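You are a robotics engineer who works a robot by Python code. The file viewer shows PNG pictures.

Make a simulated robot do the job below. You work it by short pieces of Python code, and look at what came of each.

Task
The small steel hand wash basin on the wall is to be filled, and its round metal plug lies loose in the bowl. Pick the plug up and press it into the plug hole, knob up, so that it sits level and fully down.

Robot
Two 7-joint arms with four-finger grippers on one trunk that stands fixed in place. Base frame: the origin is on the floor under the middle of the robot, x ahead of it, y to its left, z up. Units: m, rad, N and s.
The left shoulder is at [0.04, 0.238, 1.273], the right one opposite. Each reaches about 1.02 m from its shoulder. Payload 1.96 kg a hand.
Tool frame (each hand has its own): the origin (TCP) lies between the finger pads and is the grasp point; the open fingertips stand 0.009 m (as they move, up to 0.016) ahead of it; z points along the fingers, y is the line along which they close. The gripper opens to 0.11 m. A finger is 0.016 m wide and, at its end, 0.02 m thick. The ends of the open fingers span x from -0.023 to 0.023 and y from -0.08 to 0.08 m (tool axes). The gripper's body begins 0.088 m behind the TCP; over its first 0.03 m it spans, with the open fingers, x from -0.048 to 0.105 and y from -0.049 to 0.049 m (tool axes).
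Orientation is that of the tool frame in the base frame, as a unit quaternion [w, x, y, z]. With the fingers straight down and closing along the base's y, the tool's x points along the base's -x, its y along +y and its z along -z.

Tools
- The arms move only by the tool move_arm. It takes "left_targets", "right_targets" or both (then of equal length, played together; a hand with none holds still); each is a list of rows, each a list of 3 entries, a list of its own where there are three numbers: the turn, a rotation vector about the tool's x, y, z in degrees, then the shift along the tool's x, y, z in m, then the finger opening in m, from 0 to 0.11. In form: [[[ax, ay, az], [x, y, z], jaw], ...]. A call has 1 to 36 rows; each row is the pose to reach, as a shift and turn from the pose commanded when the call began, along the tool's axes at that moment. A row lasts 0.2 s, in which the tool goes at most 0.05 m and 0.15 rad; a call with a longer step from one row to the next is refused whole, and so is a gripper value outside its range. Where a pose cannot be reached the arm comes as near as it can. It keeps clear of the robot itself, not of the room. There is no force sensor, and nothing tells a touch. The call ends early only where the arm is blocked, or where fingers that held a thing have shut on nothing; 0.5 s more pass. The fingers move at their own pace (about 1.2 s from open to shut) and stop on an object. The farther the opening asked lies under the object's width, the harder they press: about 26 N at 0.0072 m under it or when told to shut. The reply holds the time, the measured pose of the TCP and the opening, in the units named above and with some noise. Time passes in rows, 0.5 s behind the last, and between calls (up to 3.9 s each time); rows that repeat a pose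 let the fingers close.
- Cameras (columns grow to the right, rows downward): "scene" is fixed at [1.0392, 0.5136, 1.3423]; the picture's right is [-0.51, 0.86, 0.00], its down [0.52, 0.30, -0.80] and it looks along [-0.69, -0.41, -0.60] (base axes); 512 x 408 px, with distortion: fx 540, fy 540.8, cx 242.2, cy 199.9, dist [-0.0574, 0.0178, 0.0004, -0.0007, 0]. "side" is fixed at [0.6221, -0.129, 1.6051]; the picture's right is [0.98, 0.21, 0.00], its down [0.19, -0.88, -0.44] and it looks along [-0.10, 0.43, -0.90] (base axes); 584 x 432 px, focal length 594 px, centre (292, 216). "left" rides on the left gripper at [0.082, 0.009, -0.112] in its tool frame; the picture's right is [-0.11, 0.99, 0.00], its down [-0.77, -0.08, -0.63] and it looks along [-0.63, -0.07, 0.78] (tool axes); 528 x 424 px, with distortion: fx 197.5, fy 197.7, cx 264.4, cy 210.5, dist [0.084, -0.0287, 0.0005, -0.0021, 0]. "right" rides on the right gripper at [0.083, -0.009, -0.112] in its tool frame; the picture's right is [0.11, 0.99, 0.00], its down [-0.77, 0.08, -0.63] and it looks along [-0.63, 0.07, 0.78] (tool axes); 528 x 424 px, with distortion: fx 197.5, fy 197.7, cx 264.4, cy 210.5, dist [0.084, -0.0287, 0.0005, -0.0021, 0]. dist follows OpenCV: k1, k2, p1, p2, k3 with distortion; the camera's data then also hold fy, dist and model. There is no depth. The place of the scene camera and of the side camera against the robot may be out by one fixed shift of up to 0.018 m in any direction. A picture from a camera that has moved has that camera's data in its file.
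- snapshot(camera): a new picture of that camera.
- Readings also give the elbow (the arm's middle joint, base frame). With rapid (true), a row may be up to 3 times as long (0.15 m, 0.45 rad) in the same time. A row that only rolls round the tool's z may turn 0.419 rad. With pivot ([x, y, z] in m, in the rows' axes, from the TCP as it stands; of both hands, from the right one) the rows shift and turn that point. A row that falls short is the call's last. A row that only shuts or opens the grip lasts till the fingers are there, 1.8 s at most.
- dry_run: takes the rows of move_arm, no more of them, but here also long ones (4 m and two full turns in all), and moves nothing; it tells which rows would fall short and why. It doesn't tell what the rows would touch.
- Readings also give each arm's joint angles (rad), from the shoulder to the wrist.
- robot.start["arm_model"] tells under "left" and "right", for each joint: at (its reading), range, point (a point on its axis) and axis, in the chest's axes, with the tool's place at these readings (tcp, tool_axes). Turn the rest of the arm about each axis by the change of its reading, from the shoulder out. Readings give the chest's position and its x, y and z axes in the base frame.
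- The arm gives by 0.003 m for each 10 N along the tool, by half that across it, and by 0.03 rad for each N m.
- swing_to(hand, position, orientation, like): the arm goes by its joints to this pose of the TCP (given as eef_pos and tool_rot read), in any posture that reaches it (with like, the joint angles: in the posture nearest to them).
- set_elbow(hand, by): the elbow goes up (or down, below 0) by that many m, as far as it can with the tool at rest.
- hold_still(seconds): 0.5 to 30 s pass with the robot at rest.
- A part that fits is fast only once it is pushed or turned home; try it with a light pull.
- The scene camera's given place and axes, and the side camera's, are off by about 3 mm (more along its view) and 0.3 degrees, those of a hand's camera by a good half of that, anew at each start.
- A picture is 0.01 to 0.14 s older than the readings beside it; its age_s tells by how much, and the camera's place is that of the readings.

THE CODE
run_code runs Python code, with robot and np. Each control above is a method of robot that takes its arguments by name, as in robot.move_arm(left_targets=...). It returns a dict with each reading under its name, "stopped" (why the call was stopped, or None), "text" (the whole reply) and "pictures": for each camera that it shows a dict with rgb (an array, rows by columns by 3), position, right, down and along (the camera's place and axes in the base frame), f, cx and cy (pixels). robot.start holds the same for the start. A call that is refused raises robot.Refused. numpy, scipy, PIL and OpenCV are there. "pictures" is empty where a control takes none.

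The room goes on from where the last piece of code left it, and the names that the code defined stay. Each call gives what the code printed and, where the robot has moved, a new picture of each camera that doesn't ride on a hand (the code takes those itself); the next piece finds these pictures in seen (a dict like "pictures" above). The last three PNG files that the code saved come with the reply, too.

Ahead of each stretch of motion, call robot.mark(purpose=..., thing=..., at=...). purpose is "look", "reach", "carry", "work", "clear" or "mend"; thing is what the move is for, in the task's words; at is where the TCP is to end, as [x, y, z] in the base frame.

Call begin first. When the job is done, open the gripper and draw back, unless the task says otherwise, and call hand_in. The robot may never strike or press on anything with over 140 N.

Request:
begin()

```text
The code runs in /workdir/runs/start0.
clock: 0.0
left_eef_pos: [0.528, 0.416, 0.9774]
left_tool_rot: [0.001, -0.096, 0.995, 0.0]
left_grip_width: 0.1098
left_joint angles: [0.932, 1.049, -0.88, 1.881, 2.098, -2.211, 1.672]
left_elbow: [0.2471, 0.6096, 1.1444]
right_eef_pos: [0.578, -0.1669, 0.9864]
right_tool_rot: [0.0, -0.094, 0.996, 0.0]
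right_grip_width: 0.1097
right_joint angles: [1.452, 0.627, -1.555, 1.799, 2.061, -1.869, 1.581]
right_elbow: [0.4141, -0.4718, 1.231]
chest position: [-0.0004, -0.0002, 1.2723]
chest axes: [[1.0, 0.0, 0.0], [0.0, 1.0, 0.0], [0.0, 0.0, 1.0]]
at 0 s; pictures: scene, side
```

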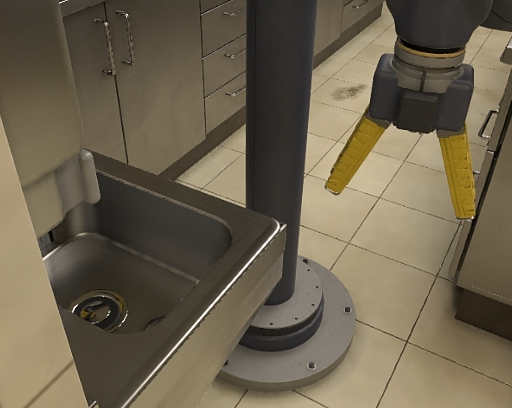

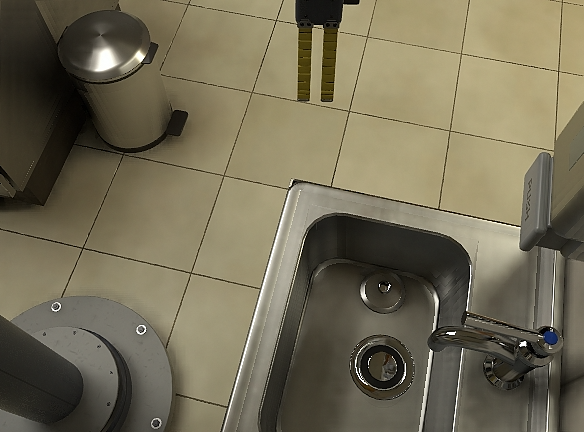

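```python
import cv2, json
from PIL import Image
print(robot.start.keys())
print(robot.start['text'])
print(robot.start['arm_model'])
P={}
for c in ['scene','side','left','right']:
    r=robot.snapshot(camera=c)
    P[c]=r['pictures'][c]
    print(c,{k:v for k,v in P[c].items() if k!='rgb'})
def save(img,name,box=None,s=1):
    im=Image.fromarray(img)
    if box: im=im.crop(box)
    im=im.resize((int(im.width*s),int(im.height*s)),Image.LANCZOS)
    im.save(name)
save(P['side']['rgb'],'a.png',(300,220,480,432),5)
save(P['left']['rgb'],'b.png',None,2)
save(P['right']['rgb'],'c.png',None,2)
```

```text
dict_keys(['stopped', 'text', 'clock', 'left_eef_pos', 'left_tool_rot', 'left_grip_width', 'left_joint angles', 'left_elbow', 'right_eef_pos', 'right_tool_rot', 'right_grip_width', 'right_joint angles', 'right_elbow', 'chest position', 'chest axes', 'pictures', 'arm_model'])
clock: 0.0
left_eef_pos: [0.528, 0.416, 0.9774]
left_tool_rot: [0.001, -0.096, 0.995, 0.0]
left_grip_width: 0.1098
left_joint angles: [0.932, 1.049, -0.88, 1.881, 2.098, -2.211, 1.672]
left_elbow: [0.2471, 0.6096, 1.1444]
right_eef_pos: [0.578, -0.1669, 0.9864]
right_tool_rot: [0.0, -0.094, 0.996, 0.0]
right_grip_width: 0.1097
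right_joint angles: [1.452, 0.627, -1.555, 1.799, 2.061, -1.869, 1.581]
right_elbow: [0.4141, -0.4718, 1.231]
chest position: [-0.0004, -0.0002, 1.2723]
chest axes: [[1.0, 0.0, 0.0], [0.0, 1.0, 0.0], [0.0, 0.0, 1.0]]
{'left': {'at': [0.93131, 1.04964, -0.87895, 1.88077, 2.09736, -2.21081, 1.67115], 'range': [[-1.15192, 2.96706], [-0.40143, 2.56563], [-2.56563, 2.56563], [0.03491, 2.51327], [-2.86234, 2.86234], [-2.86234, 2.86234], [-3.00197, 3.00197]], 'point': [[0.04, 0.1611, 0.0], [0.04, 0.2383, 0.0], [0.093, 0.3534, -0.0394], [0.2471, 0.6094, -0.1277], [0.3515, 0.5637, -0.1141], [0.5269, 0.4166, -0.0678], [0.527, 0.4166, -0.1228]], 'axis': [[0.0, -1.0, 0.0], [0.5968, 0.0, 0.8024], [-0.3995, -0.8673, 0.2971], [-0.0157, -0.3176, -0.9481], [-0.7511, 0.6297, -0.1985], [-0.863, -0.0776, 0.4992], [-0.0011, 0.0002, 1.0]], 'slides': [False, False, False, False, False, False, False], 'tcp': [0.5271, 0.4165, -0.2956], 'tool_axes': [[-0.982, -0.1891, -0.001], [-0.1891, 0.982, -0.0004], [0.0011, -0.0002, -1.0]]}, 'right': {'at': [1.45281, 0.62622, -1.55439, 1.80031, 2.06054, -1.86907, 1.58109], 'range': [[-1.15192, 2.96706], [-0.40143, 2.56563], [-2.56563, 2.56563], [0.03491, 2.51327], [-2.86234, 2.86234], [-2.86234, 2.86234], [-3.00197, 3.00197]], 'point': [[0.04, -0.1611, 0.0], [0.04, -0.2383, 0.0], [0.1468, -0.3161, -0.0127], [0.4154, -0.4709, -0.044], [0.4881, -0.3823, -0.0507], [0.5781, -0.1669, -0.0576], [0.5781, -0.1669, -0.1126]], 'axis': [[0.0, -1.0, 0.0], [-0.1177, 0.0, -0.993], [0.8046, -0.5861, -0.0954], [0.1082, -0.0133, 0.994], [0.3855, 0.9222, -0.0296], [0.849, 0.1714, -0.4998], [0.0004, 0.0001, -1.0]], 'slides': [False, False, False, False, False, False, False], 'tcp': [0.5782, -0.1669, -0.2855], 'tool_axes': [[-0.9822, -0.1877, -0.0004], [-0.1877, 0.9822, 0.0], [0.0004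, 0.0001, -1.0]]}}
scene {'position': array([1.0392, 0.5136, 1.3423]), 'right': array([-0.5079,  0.8614,  0.    ]), 'down': array([ 0.5162,  0.3044, -0.8005]), 'along': array([-0.6896, -0.4066, -0.5993]), 'f': 540.0, 'cx': 242.2, 'cy': 199.9, 'fy': 540.8, 'dist': array([-0.0574,  0.0178,  0.0004, -0.0007,  0.    ]), 'model': 'radial', 'age_s': 0.021}
side {'position': array([ 0.6221, -0.129 ,  1.6051]), 'right': array([0.9768, 0.214 , 0.    ]), 'down': array([ 0.1918, -0.8752, -0.444 ]), 'along': array([-0.095 ,  0.4338, -0.896 ]), 'f': 593.5, 'cx': 292.0, 'cy': 216.0, 'age_s': 0.031}
left {'position': array([0.4434, 0.4113, 1.0897]), 'right': array([-8.360e-02,  9.965e-01, -7.000e-04]), 'down': array([0.7723, 0.0651, 0.6318]), 'along': array([ 0.6297,  0.0523, -0.7752]), 'f': 197.5, 'cx': 264.4, 'cy': 210.5, 'fy': 197.7, 'dist': array([ 0.084 , -0.0287,  0.0005, -0.0021,  0.    ]), 'model': 'radial', 'age_s': 0.045}
right {'position': array([ 0.4987, -0.19  ,  1.1001]), 'right': array([-0.2898,  0.9571,  0.0011]), 'down': array([0.7444, 0.2247, 0.6288]), 'along': array([ 0.6015,  0.1831, -0.7776]), 'f': 197.5, 'cx': 264.4, 'cy': 210.5, 'fy': 197.7, 'dist': array([ 0.084 , -0.0287,  0.0005, -0.0021,  0.    ]), 'model': 'radial', 'age_s': 0.038}
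at 0 s; pictures: a.png, b.png, c.png
```

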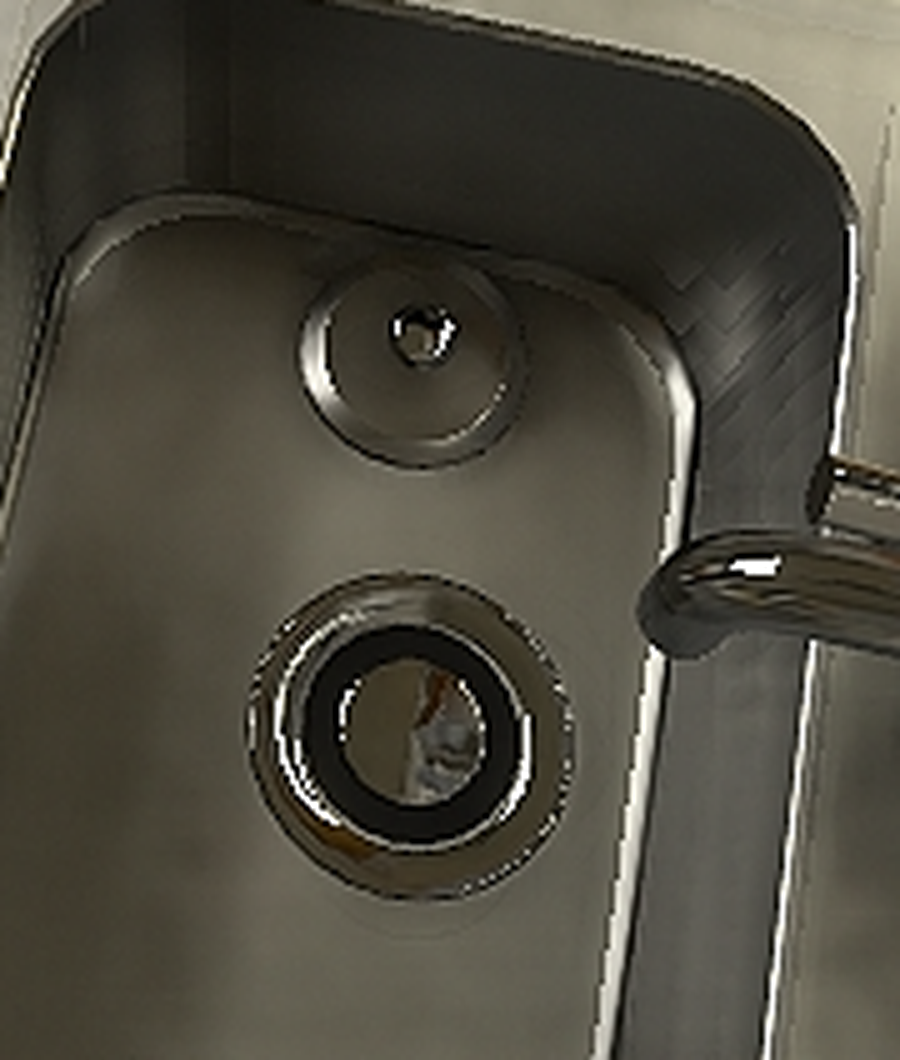

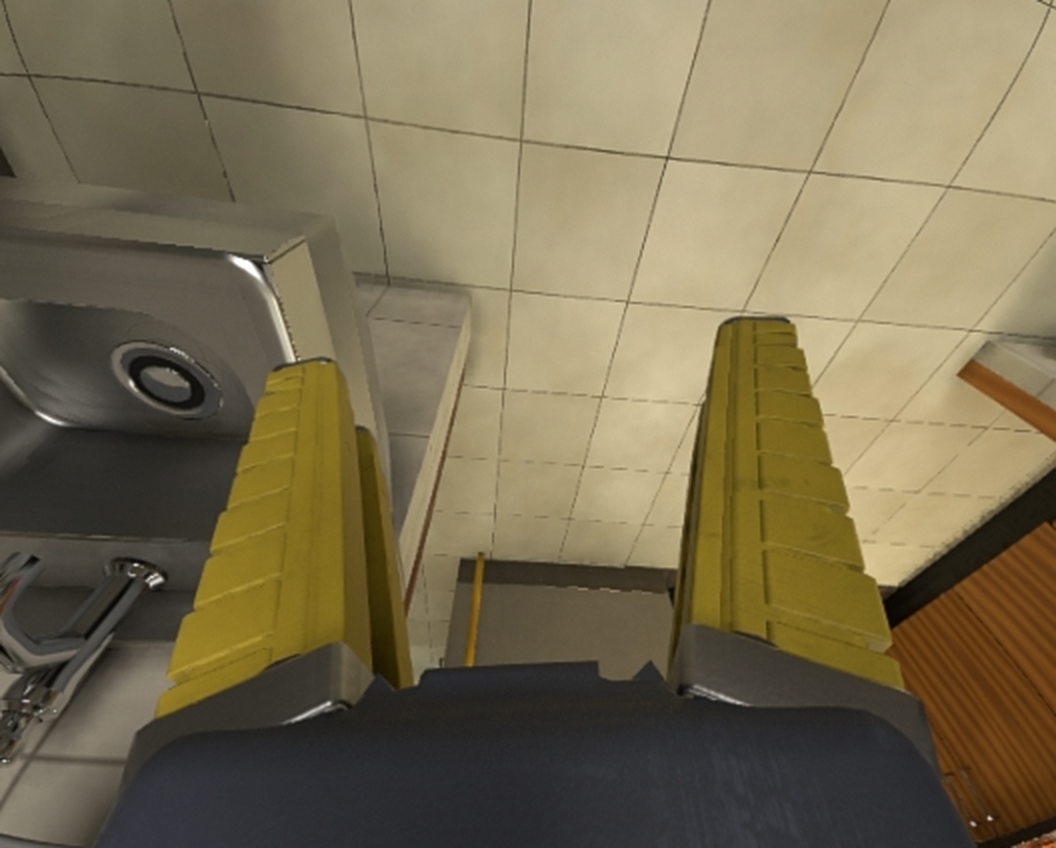

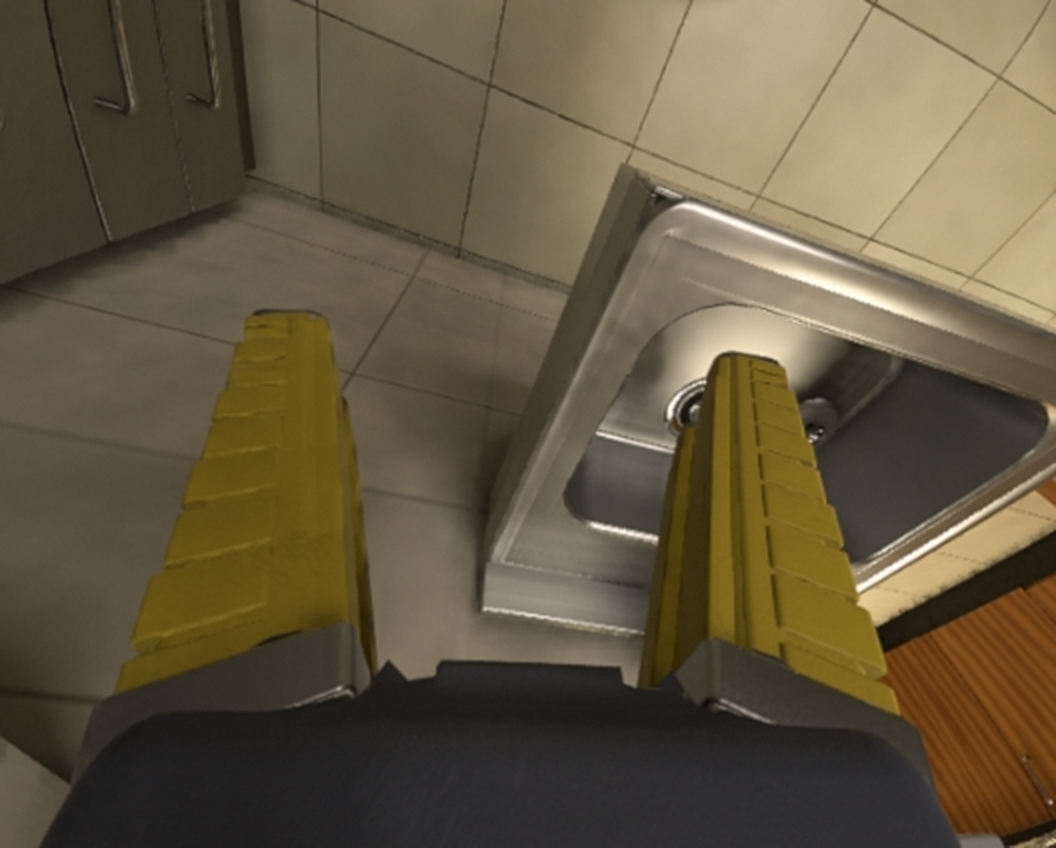

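```python
def ray(c,uv):
    K=np.array([[c['f'],0,c['cx']],[0,c.get('fy',c['f']),c['cy']],[0,0,1]])
    d=np.array(c.get('dist',np.zeros(5)),float)
    p=cv2.undistortPointsIter(np.array([[uv]],float),K,d,None,None,(3,100,1e-9))[0,0]
    v=c['right']*p[0]+c['down']*p[1]+c['along']
    return np.array(c['position']),v/np.linalg.norm(v)
def proj(c,X):
    X=np.atleast_2d(X)-c['position']
    Y=np.stack([X@c['right'],X@c['down'],X@c['along']],1)
    K=np.array([[c['f'],0,c['cx']],[0,c.get('fy',c['f']),c['cy']],[0,0,1]])
    d=np.array(c.get('dist',np.zeros(5)),float)
    return cv2.projectPoints(Y,np.zeros(3),np.zeros(3),K,d)[0][:,0]
def tri(obs):
    A=np.zeros((3,3));b=np.zeros(3)
    for c,uv in obs:
        o,v=ray(c,uv);M=np.eye(3)-np.outer(v,v);A+=M;b+=M@o
    X=np.linalg.solve(A,b)
    return X,[np.round(proj(c,X)[0]-uv,1) for c,uv in obs]
def onz(c,uv,z):
    o,v=ray(c,uv);return o+v*(z-o[2])/v[2]
np.set_printoptions(precision=4,suppress=True)
def gam(img,g=0.6): return (255*(img/255.)**g).astype(np.uint8)
save(gam(P['scene']['rgb']),'a.png',(0,130,300,408),4)
save(gam(P['left']['rgb']),'b.png',(0,80,200,400),4)
save(gam(P['right']['rgb']),'c.png',(228,70,528,330),4)
```

```text
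at 0 s; pictures: a.png, b.png, c.png
```

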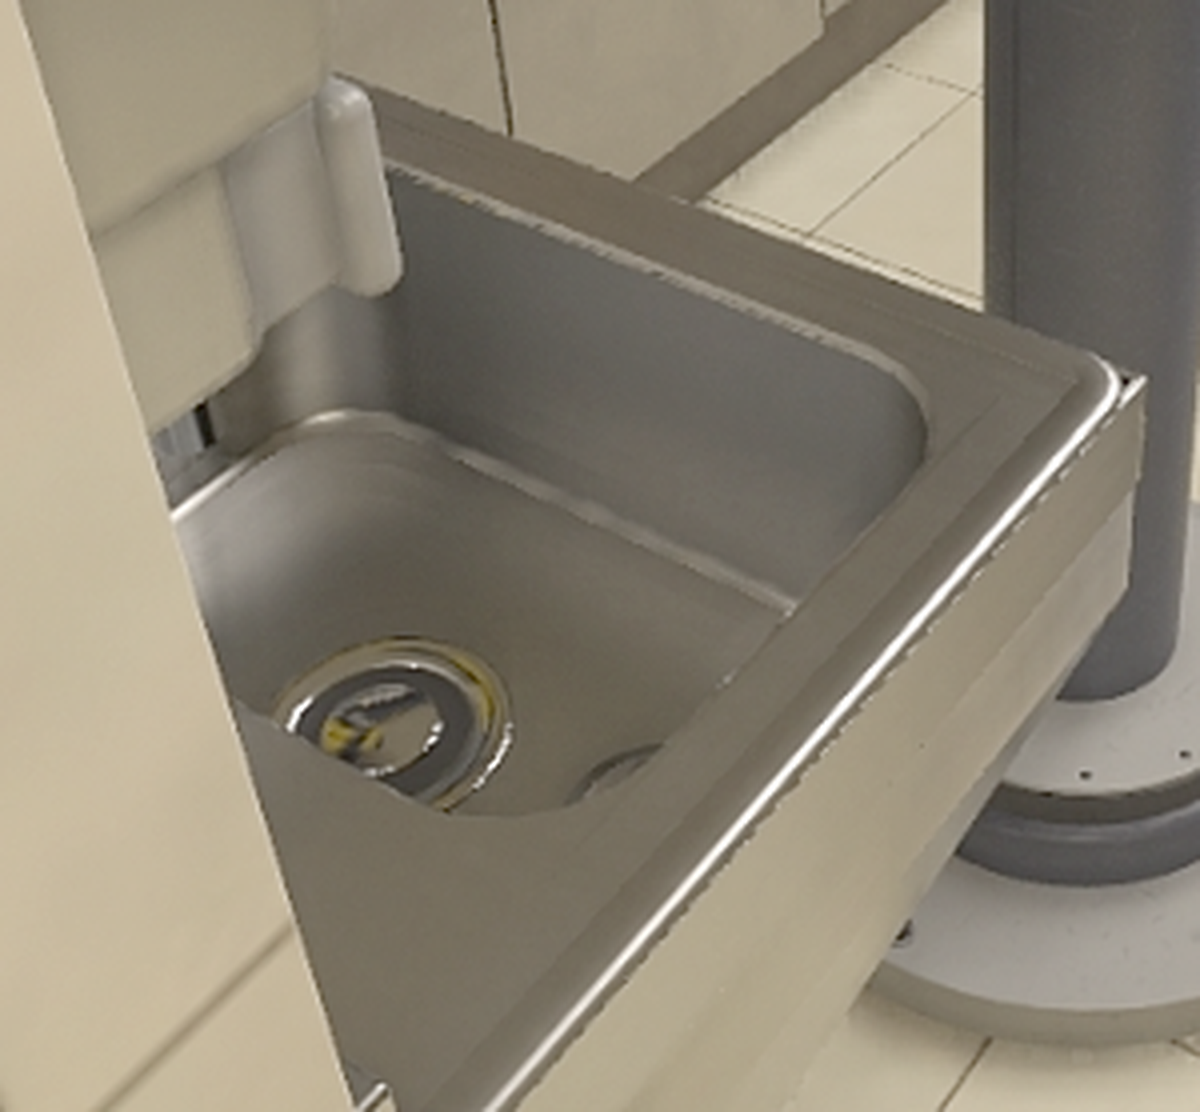

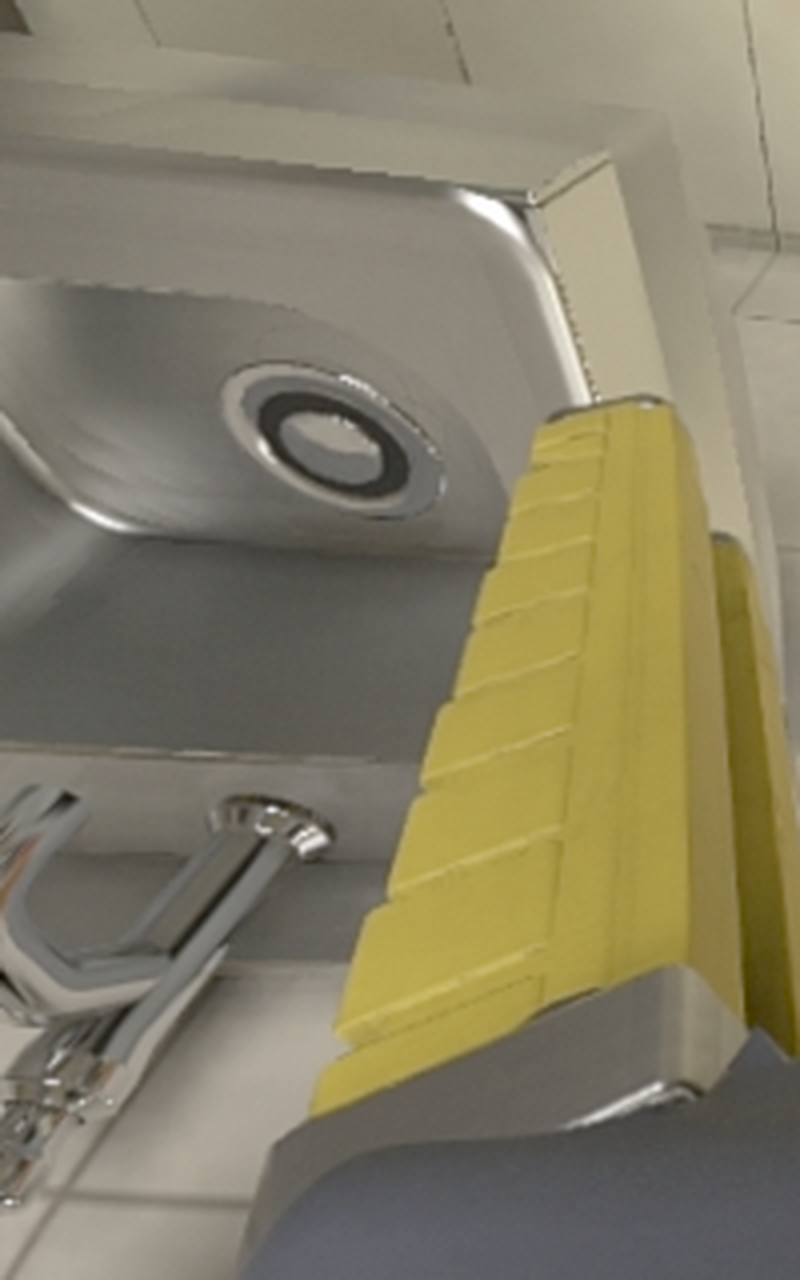

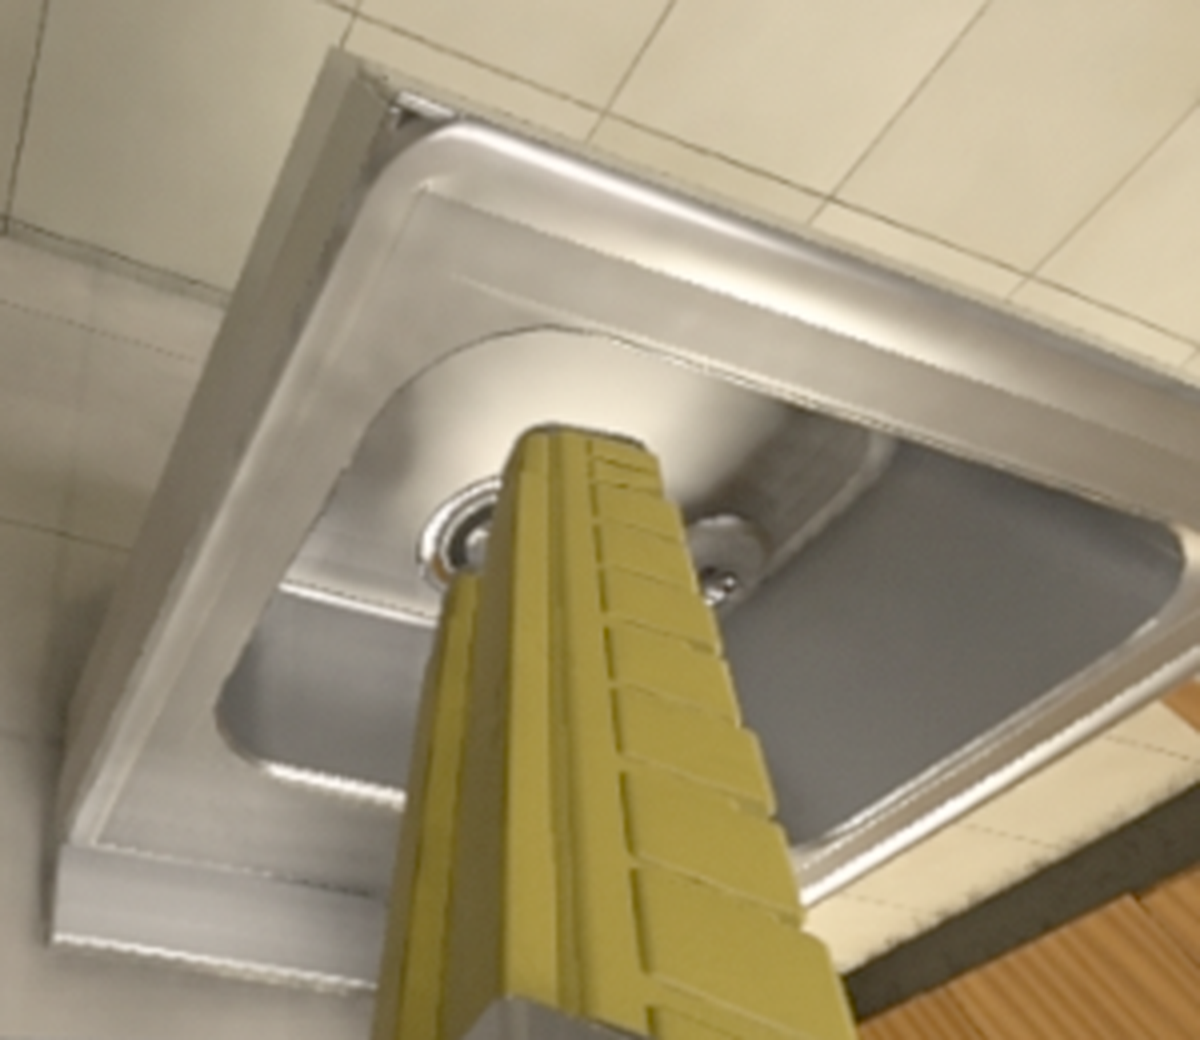

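```python
S,Sc,L,R=P['side'],P['scene'],P['left'],P['right']
dr=[(S,(300+412/5-.5,220+735/5-.5)),(Sc,(392/4-.5,130+728/4-.5)),(L,(333/4-.5,80+440/4-.5))]
print('drain',tri(dr),tri(dr[:2]),tri([dr[0],dr[2]]))
co=[(S,(292,180)),(Sc,(1143/4,130+376/4)),(L,(533/4,80+200/4))]
print('corner',tri(co),tri(co[:2]),tri([co[0],co[2]]))
kn=[(S,(300+423/5-.5,220+335/5-.5)),(R,(228+720/4-.5,70+587/4-.5))]
print('knob',tri(kn))
print('tapbase',tri([(S,(503,372)),(L,(272/4,80+828/4))]))
print('spout',tri([(S,(435,345)),(L,(55/4,80+800/4))]))
print('tap top',tri([(S,(550,337)),(L,(0/4,80+1190/4))]))
save(gam(S['rgb']),'a.png',(200,100,584,432),3)
```

```text
drain (array([0.701 , 0.0757, 0.7537]), [array([-4.9, -0.1]), array([0.4, 3.3]), array([-1.,  3.])]) (array([0.7045, 0.0766, 0.7632]), [array([-1.5, -1.6]), array([-2. ,  0.7])]) (array([0.7038, 0.0761, 0.7473]), [array([-3.5,  1.1]), array([2.2, 2.4])])
corner (array([0.5269, 0.2803, 0.8766]), [array([-3.8, -1.5]), array([0.4, 3.6]), array([-2.9,  3.9])]) (array([0.5312, 0.2783, 0.883 ]), [array([-1.2, -2. ]), array([-2.1,  1.2])]) (array([0.5287, 0.2815, 0.8696]), [array([-2.4,  0.5]), array([2.3, 3.5])])
knob (array([0.6903, 0.1974, 0.7572]), [array([-1.6, -1.6]), array([-1.7,  0.6])])
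tapbase (array([0.8388, 0.0715, 0.8739]), [array([-1.6,  0.9]), array([0.9, 0.9])])
spout (array([0.746 , 0.0738, 0.9173]), [array([-2.1,  1. ]), array([1.6, 1.4])])
tap top (array([0.8397, 0.0765, 1.0142]), [array([-3.3,  2.3]), array([1.9, 2.2])])
at 0 s; pictures: a.png
```

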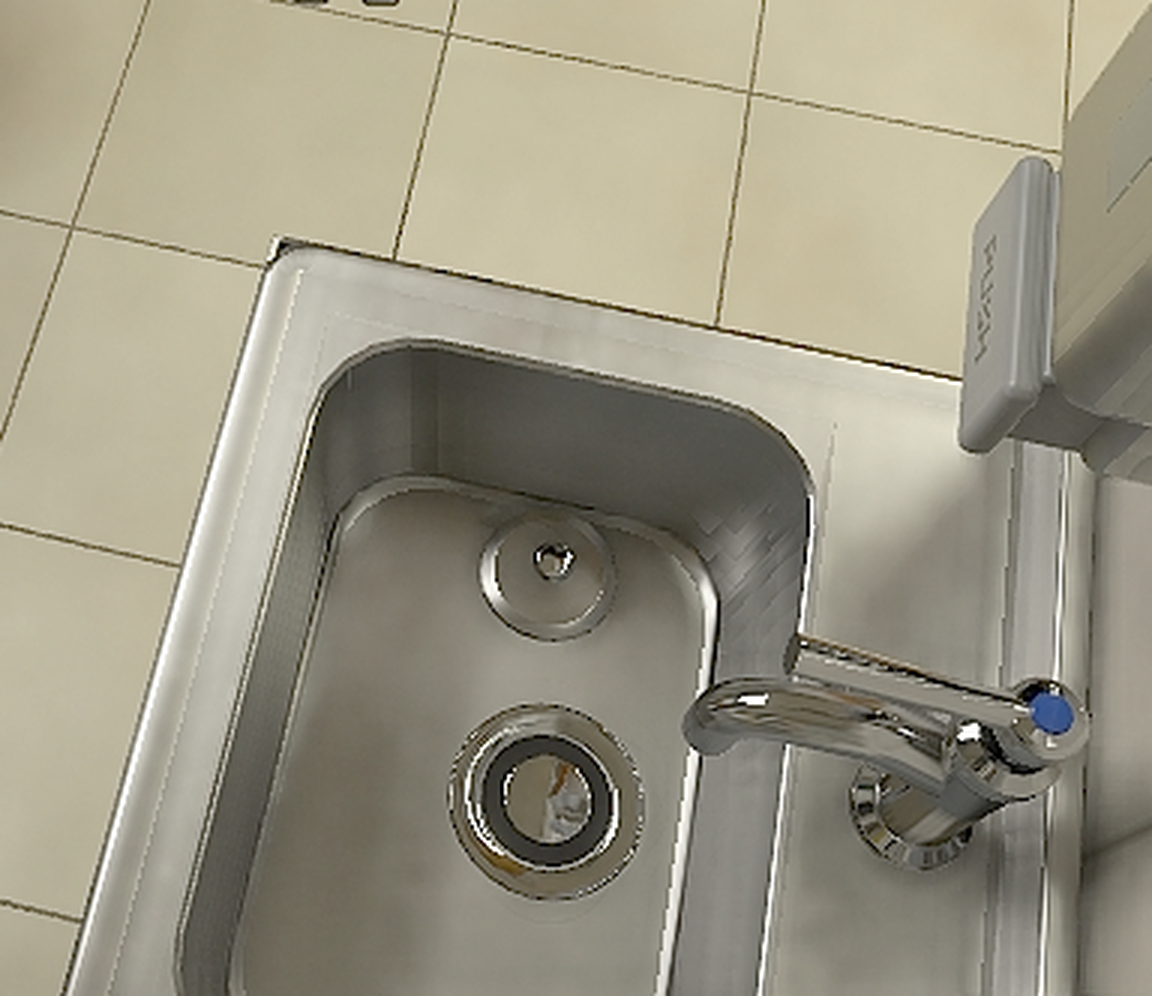

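```python
def avgshot(cam,n=6):
    ps=[robot.snapshot(camera=cam)['pictures'][cam] for _ in range(n)]
    c=dict(ps[-1]); c['rgb']=np.mean([p['rgb'] for p in ps],0).round().astype(np.uint8)
    for k in ['position','right','down','along']: c[k]=np.mean([p[k] for p in ps],0)
    return c
S,Sc,L,R=[avgshot(c,4) for c in ['side','scene','left','right']]
def crop(c,name,box,s,g=0.7,pts=None,grid=10,lines=None):
    im=cv2.resize(gam(c['rgb'],g)[box[1]:box[3],box[0]:box[2]],None,fx=s,fy=s,interpolation=cv2.INTER_CUBIC)
    T=lambda p:(int(round((p[0]-box[0]+.5)*s-.5)),int(round((p[1]-box[1]+.5)*s-.5)))
    if grid:
        for u in range(-(-box[0]//grid)*grid,box[2],grid):
            x=T((u,0))[0];cv2.line(im,(x,0),(x,8),(255,0,0),1);cv2.putText(im,str(u),(x-12,20),0,0.4,(255,0,0),1)
        for v in range(-(-box[1]//grid)*grid,box[3],grid):
            y=T((0,v))[1];cv2.line(im,(0,y),(8,y),(255,0,0),1);cv2.putText(im,str(v),(10,y+4),0,0.4,(255,0,0),1)
    if pts is not None:
        for p in pts: cv2.circle(im,T(p),1,(0,255,255),-1)
    Image.fromarray(im).save(name)
crop(Sc,'a.png',(310,0,512,230),5)
crop(S,'b.png',(270,0,380,115),9)
crop(L,'c.png',(0,0,528,424),2,grid=50)
```

```text
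at 0 s; pictures: a.png, b.png, c.png
```

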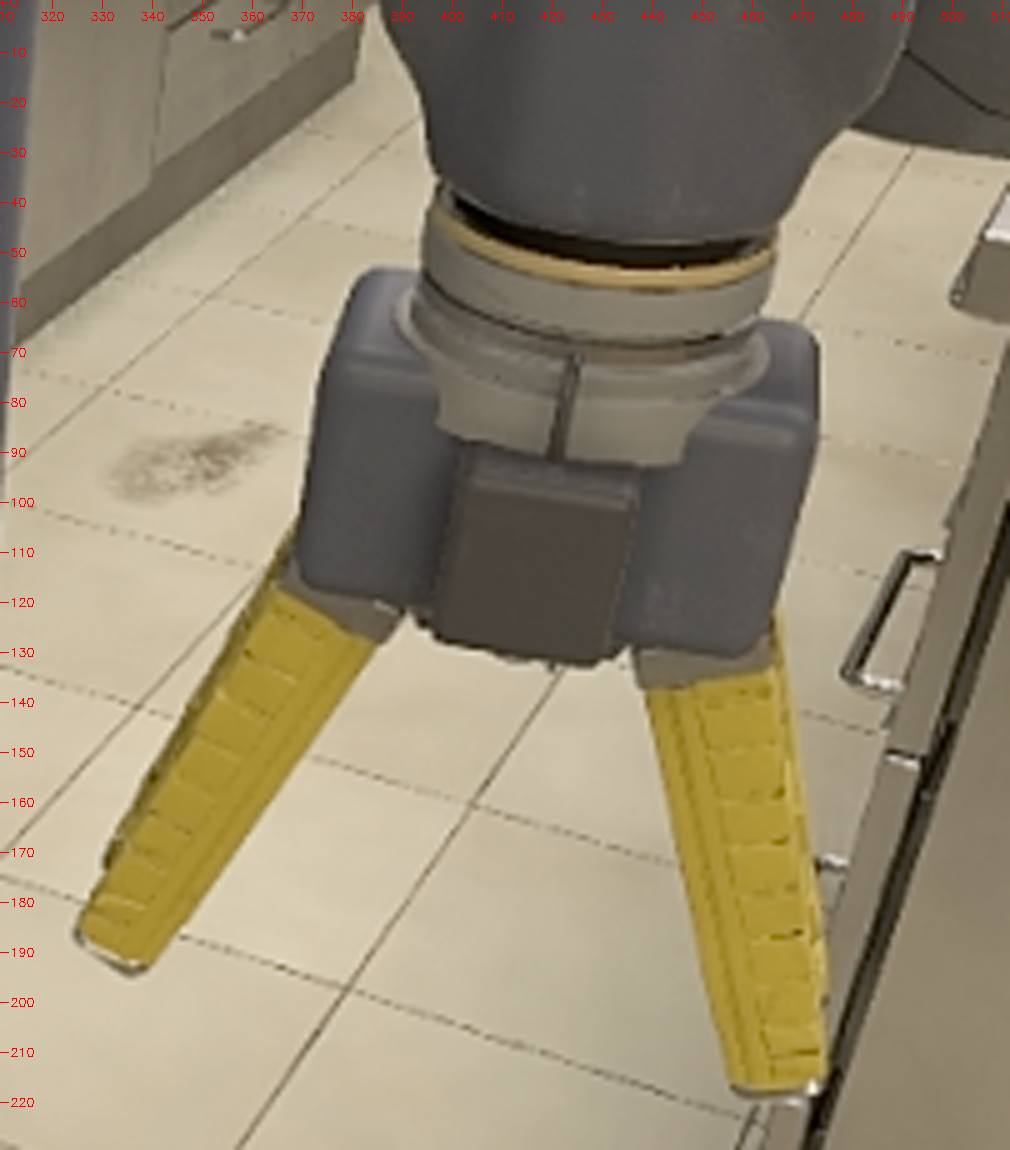

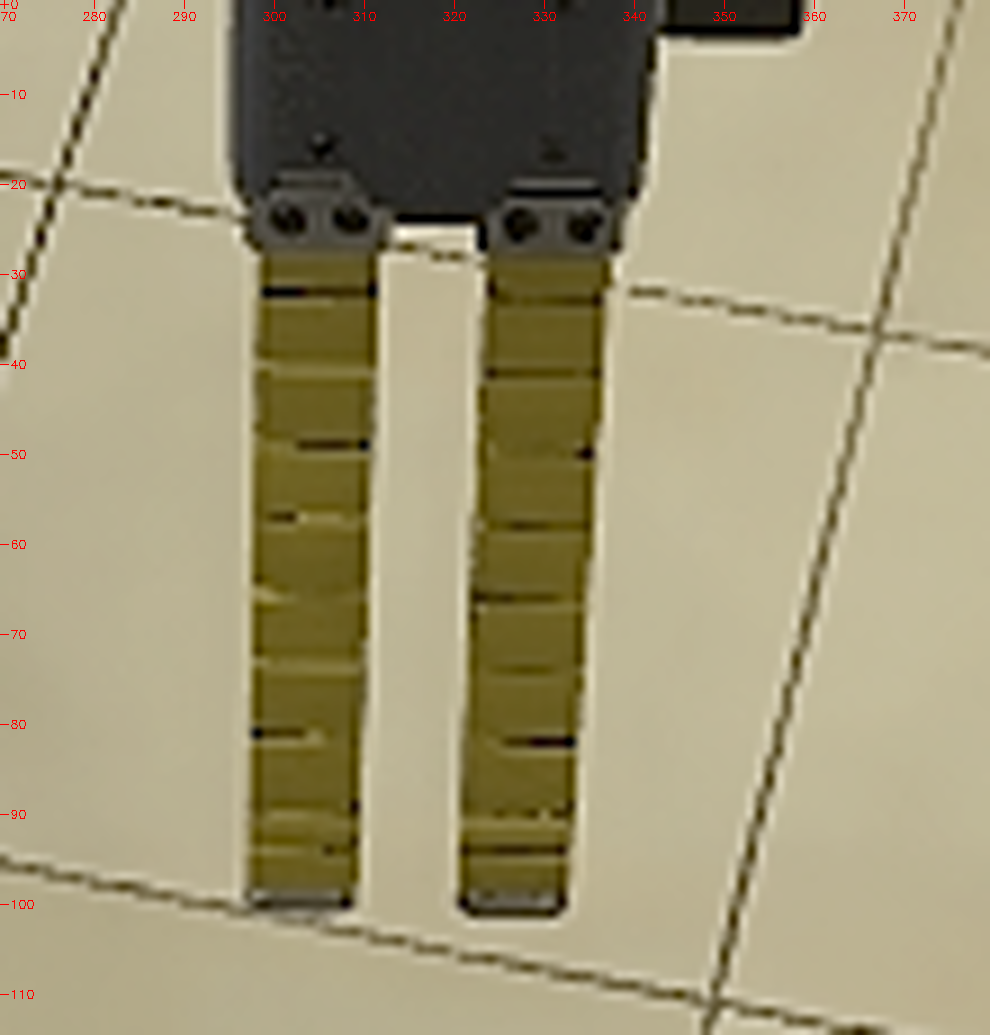

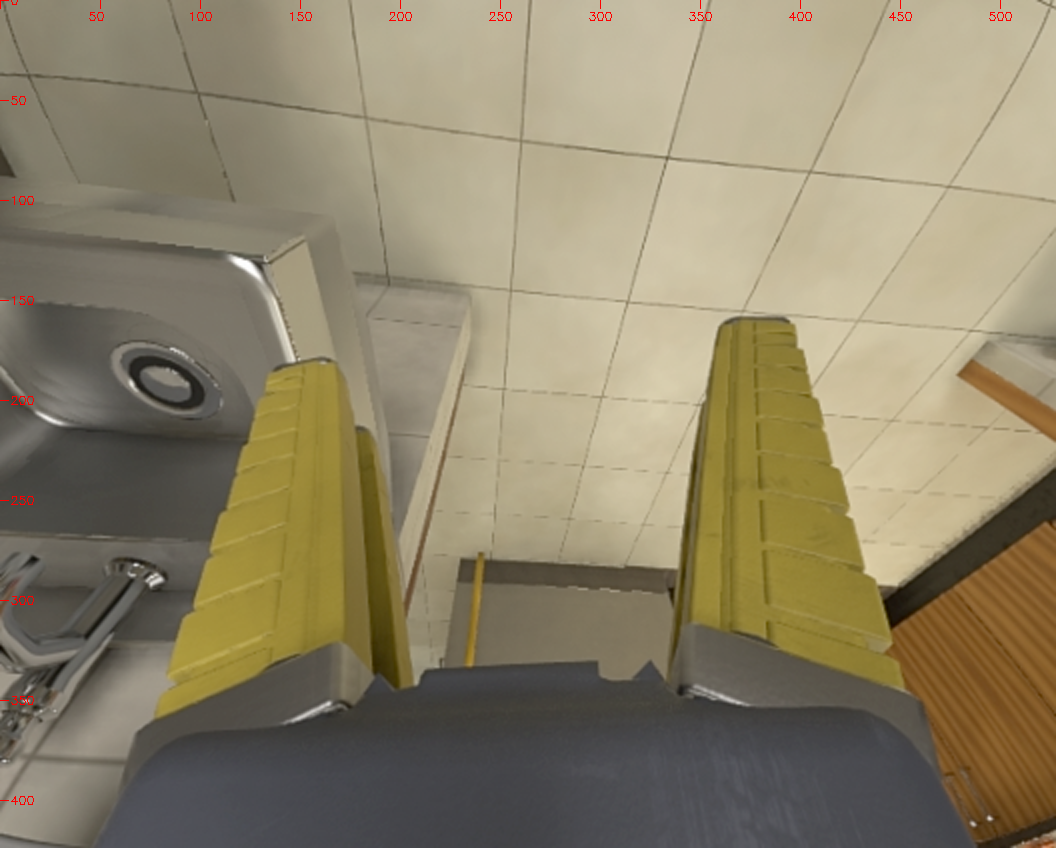

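```python
from scipy.spatial.transform import Rotation as Rot
from scipy.optimize import least_squares
def Rq(q): return Rot.from_quat([q[1],q[2],q[3],q[0]]).as_matrix()
pl=np.array([0.5275,0.4163,0.9772]); Rl=Rq(robot.start['left_tool_rot'])
W=lambda p: pl+Rl@np.array(p)
for p in [(-.023,-.058,.009),(-.023,-.079,.001),(-.023,.058,.009),(-.023,.079,.001)]: print(p,proj(Sc,W(p)))
for p in [(.015,-.079,.001),(-.015,-.079,.001),(.015,-.058,.009)]: print(p,proj(S,W(p)))
for p in [(.023,-.058,.009),(.023,-.079,.001),(.023,.058,.009),(.023,.079,.001)]: print(p,proj(L,W(p)))
crop(S,'a.png',(340,260,425,410),8)
crop(Sc,'b.png',(55,275,175,345),9)
crop(L,'c.png',(45,120,160,220),9)
```

```text
(-0.023, -0.058, 0.009) [[341.8639 206.1049]]
(-0.023, -0.079, 0.001) [[324.4668 196.7842]]
(-0.023, 0.058, 0.009) [[446.712  227.7509]]
(-0.023, 0.079, 0.001) [[468.4926 226.1514]]
(0.015, -0.079, 0.001) [[297.7152 104.293 ]]
(-0.015, -0.079, 0.001) [[320.7217 104.702 ]]
(0.015, -0.058, 0.009) [[297.9752  95.172 ]]
(0.023, -0.058, 0.009) [[172.9641 174.6677]]
(0.023, -0.079, 0.001) [[136.279  183.4484]]
(0.023, 0.058, 0.009) [[347.088  157.4227]]
(0.023, 0.079, 0.001) [[388.1937 158.926 ]]
at 0 s; pictures: a.png, b.png, c.png
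```

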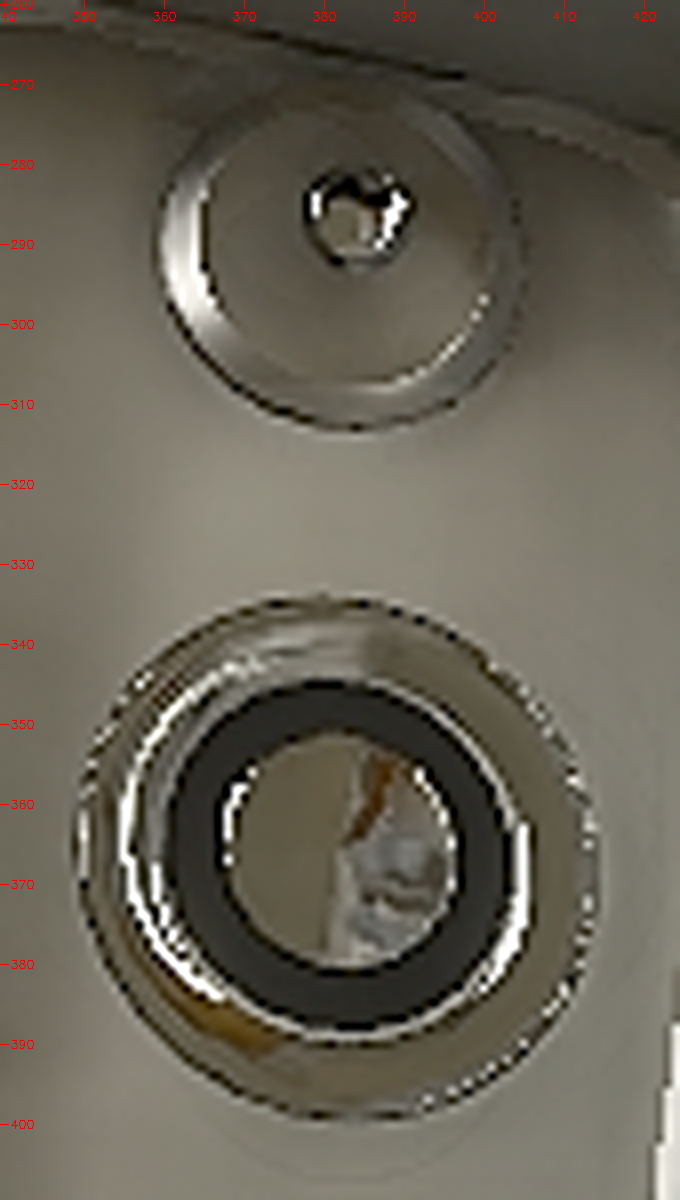

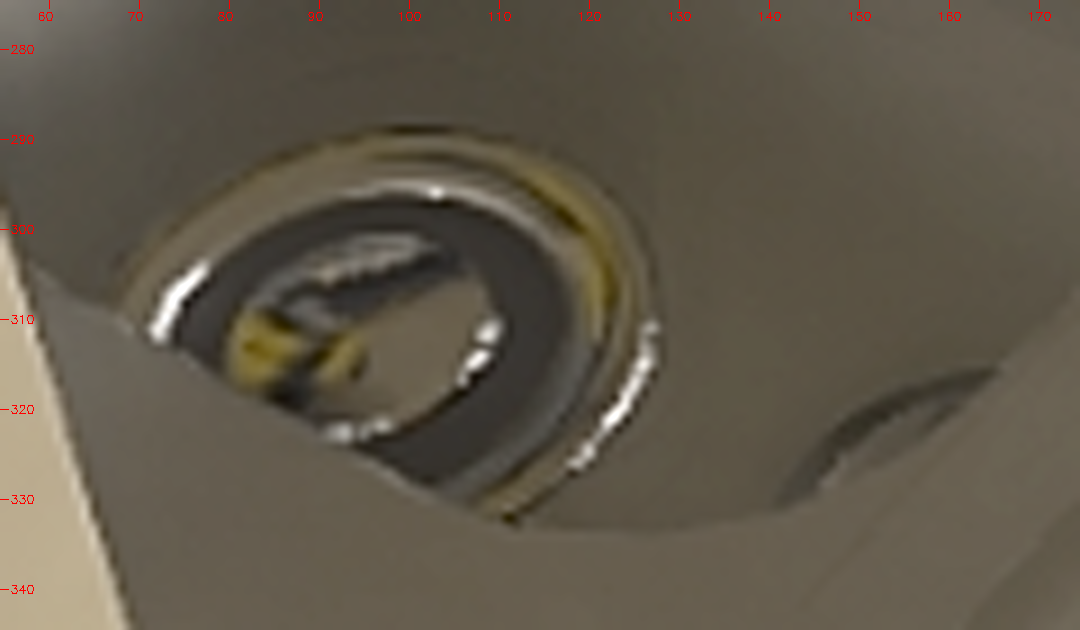

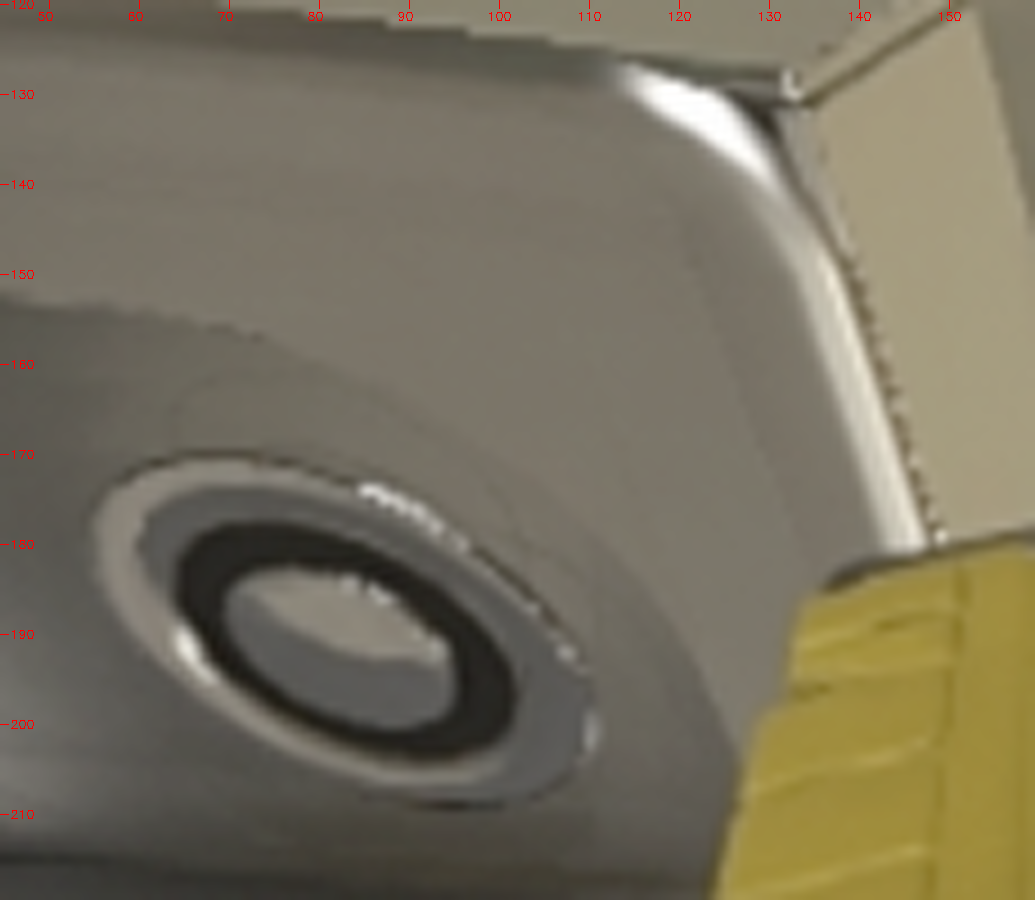

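```python
def uncrop(box,s,pts): return [((x+.5)/s-.5+box[0],(y+.5)/s-.5+box[1]) for x,y in pts]
def adj(c,dp,dr):
    c=dict(c);M=Rot.from_rotvec(dr).as_matrix();c['position']=c['position']+dp
    for k in['right','down','along']: c[k]=M@c[k]
    return c
th=np.linspace(0,2*np.pi,360,endpoint=False)
def circ(C,r,n=None):
    t=th if n is None else np.linspace(0,2*np.pi,n,endpoint=False)
    return np.array(C)+r*np.stack([np.cos(t),np.sin(t),0*t],1)
def circres(c,C,r,pts):
    out=[]
    for p in pts:
        X=onz(c,p,C[2]);d=X-C;Y=C+d/np.linalg.norm(d)*r
        t=np.array([-d[1],d[0],0]);t/=np.linalg.norm(t)
        a,b=proj(c,[Y,Y+1e-4*t]);tt=(b-a)/np.linalg.norm(b-a)
        e=np.array(p)-a;out.append(tt[0]*e[1]-tt[1]*e[0])
    return np.array(out)
fl={'S':uncrop((340,260),8,[(76,850),(325,598),(597,870),(350,1118),(140,680),(520,690),(150,1030),(525,1040)]),
    'Sc':uncrop((55,275),9,[(410,128),(250,165),(135,265),(560,165),(655,290),(610,440),(515,520)]),
    'L':uncrop((45,120),9,[(92,540),(210,455),(380,490),(540,608),(594,720),(480,806),(300,765),(150,660)])}
dk={'S':uncrop((340,260),8,[(166,850),(330,682),(512,860),(345,1032),(215,730),(462,735),(215,978),(462,985)]),
    'Sc':uncrop((55,275),9,[(400,193),(270,228),(172,340),(510,225),(572,320),(525,425),(440,486)]),
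    'L':uncrop((45,120),9,[(174,585),(265,521),(400,560),(517,695),(425,763),(280,720)])}
inn={'S':uncrop((340,260),8,[(224,850),(335,731),(458,850),(342,969),(258,766),(422,766),(258,933),(425,935)]),
    'Sc':uncrop((55,275),9,[(385,232),(225,355),(503,320),(345,443),(275,272),(460,395)]),
    'L':uncrop((45,120),9,[(223,610),(290,567),(380,590),(456,685),(395,731),(290,698)])}
def cams(x):
    d=x[:3]
    return {'S':adj(S,d+x[3:6],x[6:9]),'Sc':adj(Sc,d+x[9:12],x[12:15]),'L':adj(L,x[15:18],x[18:21]),'R':adj(R,x[21:24],x[24:27])}
def res(x):
    C=cams(x);r=[x[:3]/.012,x[3:6]/.003,x[6:9]/.004,x[9:12]/.003,x[12:15]/.004,x[15:18]/.0015,x[18:21]/.003,x[21:24]/.0015,x[24:27]/.003]
    y=x[27:]
    for i,D in enumerate([fl,dk,inn]):
        for k in D: r.append(circres(C[k],np.array([y[0],y[1],y[2+i]]),y[5+i],D[k])/.6)
    co=y[8:11]
    r+= [(proj(C['S'],co)[0]-(291.2,178.8))/1.2,(proj(C['Sc'],co)[0]-(286,223.5))/1.2,(proj(C['L'],co)[0]-(132.2,127.5))/1.5]
    yi,zi,yo,zo=y[11:15]
    r.append([(zi-.009)/.002,(yo-.08)/.002])
    for p,uv in [((-.023,-yi,zi),(337.5,194.5)),((-.023,-yo,zo),(324,186.5)),((-.023,yi,zi),(455.5,217.5)),((-.023,yo,zo),(474,218))]:
        r.append((proj(C['Sc'],W(p))[0]-uv)/1.5)
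    for p,uv in [((.015,-yo,zo),(303,100.3)),((-.015,-yo,zo),(326.5,101))]:
        r.append((proj(C['S'],W(p))[0]-uv)/1)
    for p,uv in [((.023,-yi,zi),(166,178)),((.023,-yo,zo),(135,184)),((.023,yi,zi),(359,159)),((.023,yo,zo),(396,158.5))]:
        r.append((proj(C['L'],W(p))[0]-uv)/3)
    r.append(circres(C['R'],np.array([y[0],y[1],y[2]]),y[5],uncrop((228,70),4,[(416,550),(445,497),(497,475),(432,588)]))/.8)
    return np.concatenate(r)
x0=np.r_[np.zeros(27),.70,.075,.75,.75,.75,.048,.032,.022,.527,.28,.876,.064,.009,.08,.002]
o=least_squares(res,x0,x_scale=.003)
print(o.cost,len(o.fun));print(o.x[:27].reshape(-1,3));print(o.x[27:])
print(np.sqrt(np.diag(np.linalg.inv(o.jac.T@o.jac)))[27:])
C0=cams(o.x);Sx=o.x.copy()
S1,Sc1,L1,R1=C0['S'],C0['Sc'],C0['L'],C0['R']
print('knob',tri([(S1,(384,286.3)),(R1,(228+720/4-.5,70+587/4-.5))]))
print('spout',tri([(S1,(435,345)),(L1,(55/4,80+800/4))]))
print('tapbase',tri([(S1,(503,372)),(L1,(272/4,80+828/4))]))
for uv in uncrop((200,100),3,[(420,342),(730,402),(812,490),(770,900),(320,395),(180,920),(250,650),(360,358),(785,440)]): print(uv,onz(S1,uv,.872))
print()
for uv in uncrop((200,100),3,[(420,476),(650,520),(718,600),(680,900),(335,525),(235,940)]): print(uv,onz(S1,uv,.765))
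```

```text
19.222631026677593 123
[[-0.0054 -0.0019 -0.012 ]
 [-0.0005  0.0001  0.0016]
 [ 0.0007  0.0001  0.0014]
 [ 0.0002 -0.0002 -0.0024]
 [-0.     -0.0032 -0.002 ]
 [ 0.0004 -0.001  -0.001 ]
 [ 0.0013  0.0016  0.0001]
 [ 0.0005 -0.0001  0.0002]
 [-0.     -0.0008 -0.0006]]
[0.7008 0.0756 0.747  0.7474 0.7498 0.0454 0.0311 0.021  0.5236 0.2789
 0.8677 0.0633 0.0072 0.0807 0.0008]
[0.0012 0.0014 0.0019 0.0019 0.0019 0.0003 0.0002 0.0002 0.0012 0.0012
 0.0022 0.0009 0.0015 0.0008 0.0017]
knob (array([0.6838, 0.1873, 0.7676]), [array([-0.5, -0.5]), array([-0.5,  0.2])])
spout (array([0.7415, 0.0727, 0.9151]), [array([ 1. , -0.5]), array([-0.6, -0.6])])
tapbase (array([0.8333, 0.071 , 0.8719]), [array([ 1.3, -0.8]), array([-0.6, -0.7])])
(339.66666666666663, 213.66666666666669) [0.6015 0.2371 0.872 ]
(443.0, 233.66666666666666) [0.7421 0.2374 0.872 ]
(470.3333333333333, 263.0) [0.7815 0.2028 0.872 ]
(456.3333333333333, 399.6666666666667) [0.7801 0.0253 0.872 ]
(306.3333333333333, 231.33333333333334) [0.5626 0.2013 0.872 ]
(259.6666666666667, 406.3333333333333) [ 0.5556 -0.0319  0.872 ]
(283.0, 316.33333333333337) [0.5581 0.08   0.872 ]
(319.6666666666667, 219.0) [0.5765 0.2233 0.872 ]
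(461.3333333333333, 246.33333333333334) [0.7678 0.2241 0.872 ]

(339.66666666666663, 258.33333333333337) [0.613  0.2174 0.765 ]
(416.33333333333337, 273.0) [0.7288 0.2188 0.765 ]
(439.0, 299.66666666666663) [0.7662 0.1846 0.765 ]
(426.33333333333337, 399.6666666666667) [0.7647 0.0397 0.765 ]
(311.3333333333333, 274.66666666666663) [0.5765 0.1825 0.765 ]
(278.0, 413.0) [ 0.5726 -0.0204  0.765 ]
at 0 s; pictures: none, as the robot has not moved
```

```python
def onplane(c,uv,n,d):
    o,v=ray(c,uv);n=np.array(n,float);return o+v*(d-o@n)/(v@n)
crop(L,'a.png',(0,260,110,400),8)
crop(S,'b.png',(415,290,584,400),6)
crop(R,'c.png',(380,180,440,240),14)
# hand body in tool coords
for uv in [(358.5,3.5),(342,3),(341,20),(295,18)]:
    for yy in(-.018,-.048):
        X=onplane(S1,uv,Rl[:,1],pl@Rl[:,1]+yy);print(uv,Rl.T@(X-pl))
print()
for uv in [(395,42),(465,48),(388,63),(463,72),(385,0),(393,20),(396,35),(491,10),(478,26),(467,43),(373,75),(473.5,75)]:
    X=onplane(Sc1,uv,Rl[:,0],pl@Rl[:,0]);print(uv,Rl.T@(X-pl))
for uv in [(404,99),(437,102),(398,128),(431,132)]:
    X=onplane(Sc1,uv,Rl[:,0],pl@Rl[:,0]-.048);print(uv,Rl.T@(X-pl))
```

```text
(358.5, 3.5) [-0.0476 -0.018  -0.1034]
(358.5, 3.5) [-0.044  -0.048  -0.1322]
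(342, 3) [-0.0282 -0.018  -0.1037]
(342, 3) [-0.0257 -0.048  -0.1325]
(341, 20) [-0.029  -0.018  -0.0768]
(341, 20) [-0.0264 -0.048  -0.107 ]
(295, 18) [ 0.027  -0.018  -0.0788]
(295, 18) [ 0.0264 -0.048  -0.1089]

(395, 42) [-0.     -0.0313 -0.1648]
(465, 48) [-0.      0.032  -0.1676]
(388, 63) [-0.     -0.0346 -0.1432]
(463, 72) [-0.      0.0354 -0.1446]
(385, 0) [-0.     -0.0463 -0.2026]
(393, 20) [-0.     -0.0363 -0.1853]
(396, 35) [-0.     -0.0314 -0.1716]
(491, 10) [-0.      0.0458 -0.2042]
(478, 26) [-0.      0.0385 -0.189 ]
(467, 43) [-0.      0.0327 -0.1725]
(373, 75) [-0.     -0.0472 -0.1288]
(473.5, 75) [-0.      0.0453 -0.1431]
(404, 99) [-0.048  -0.0124 -0.1307]
(437, 102) [-0.048   0.0164 -0.1327]
(398, 128) [-0.048  -0.0128 -0.1007]
(431, 132) [-0.048   0.0172 -0.1022]
at 0 s; pictures: a.png, b.png, c.png
```

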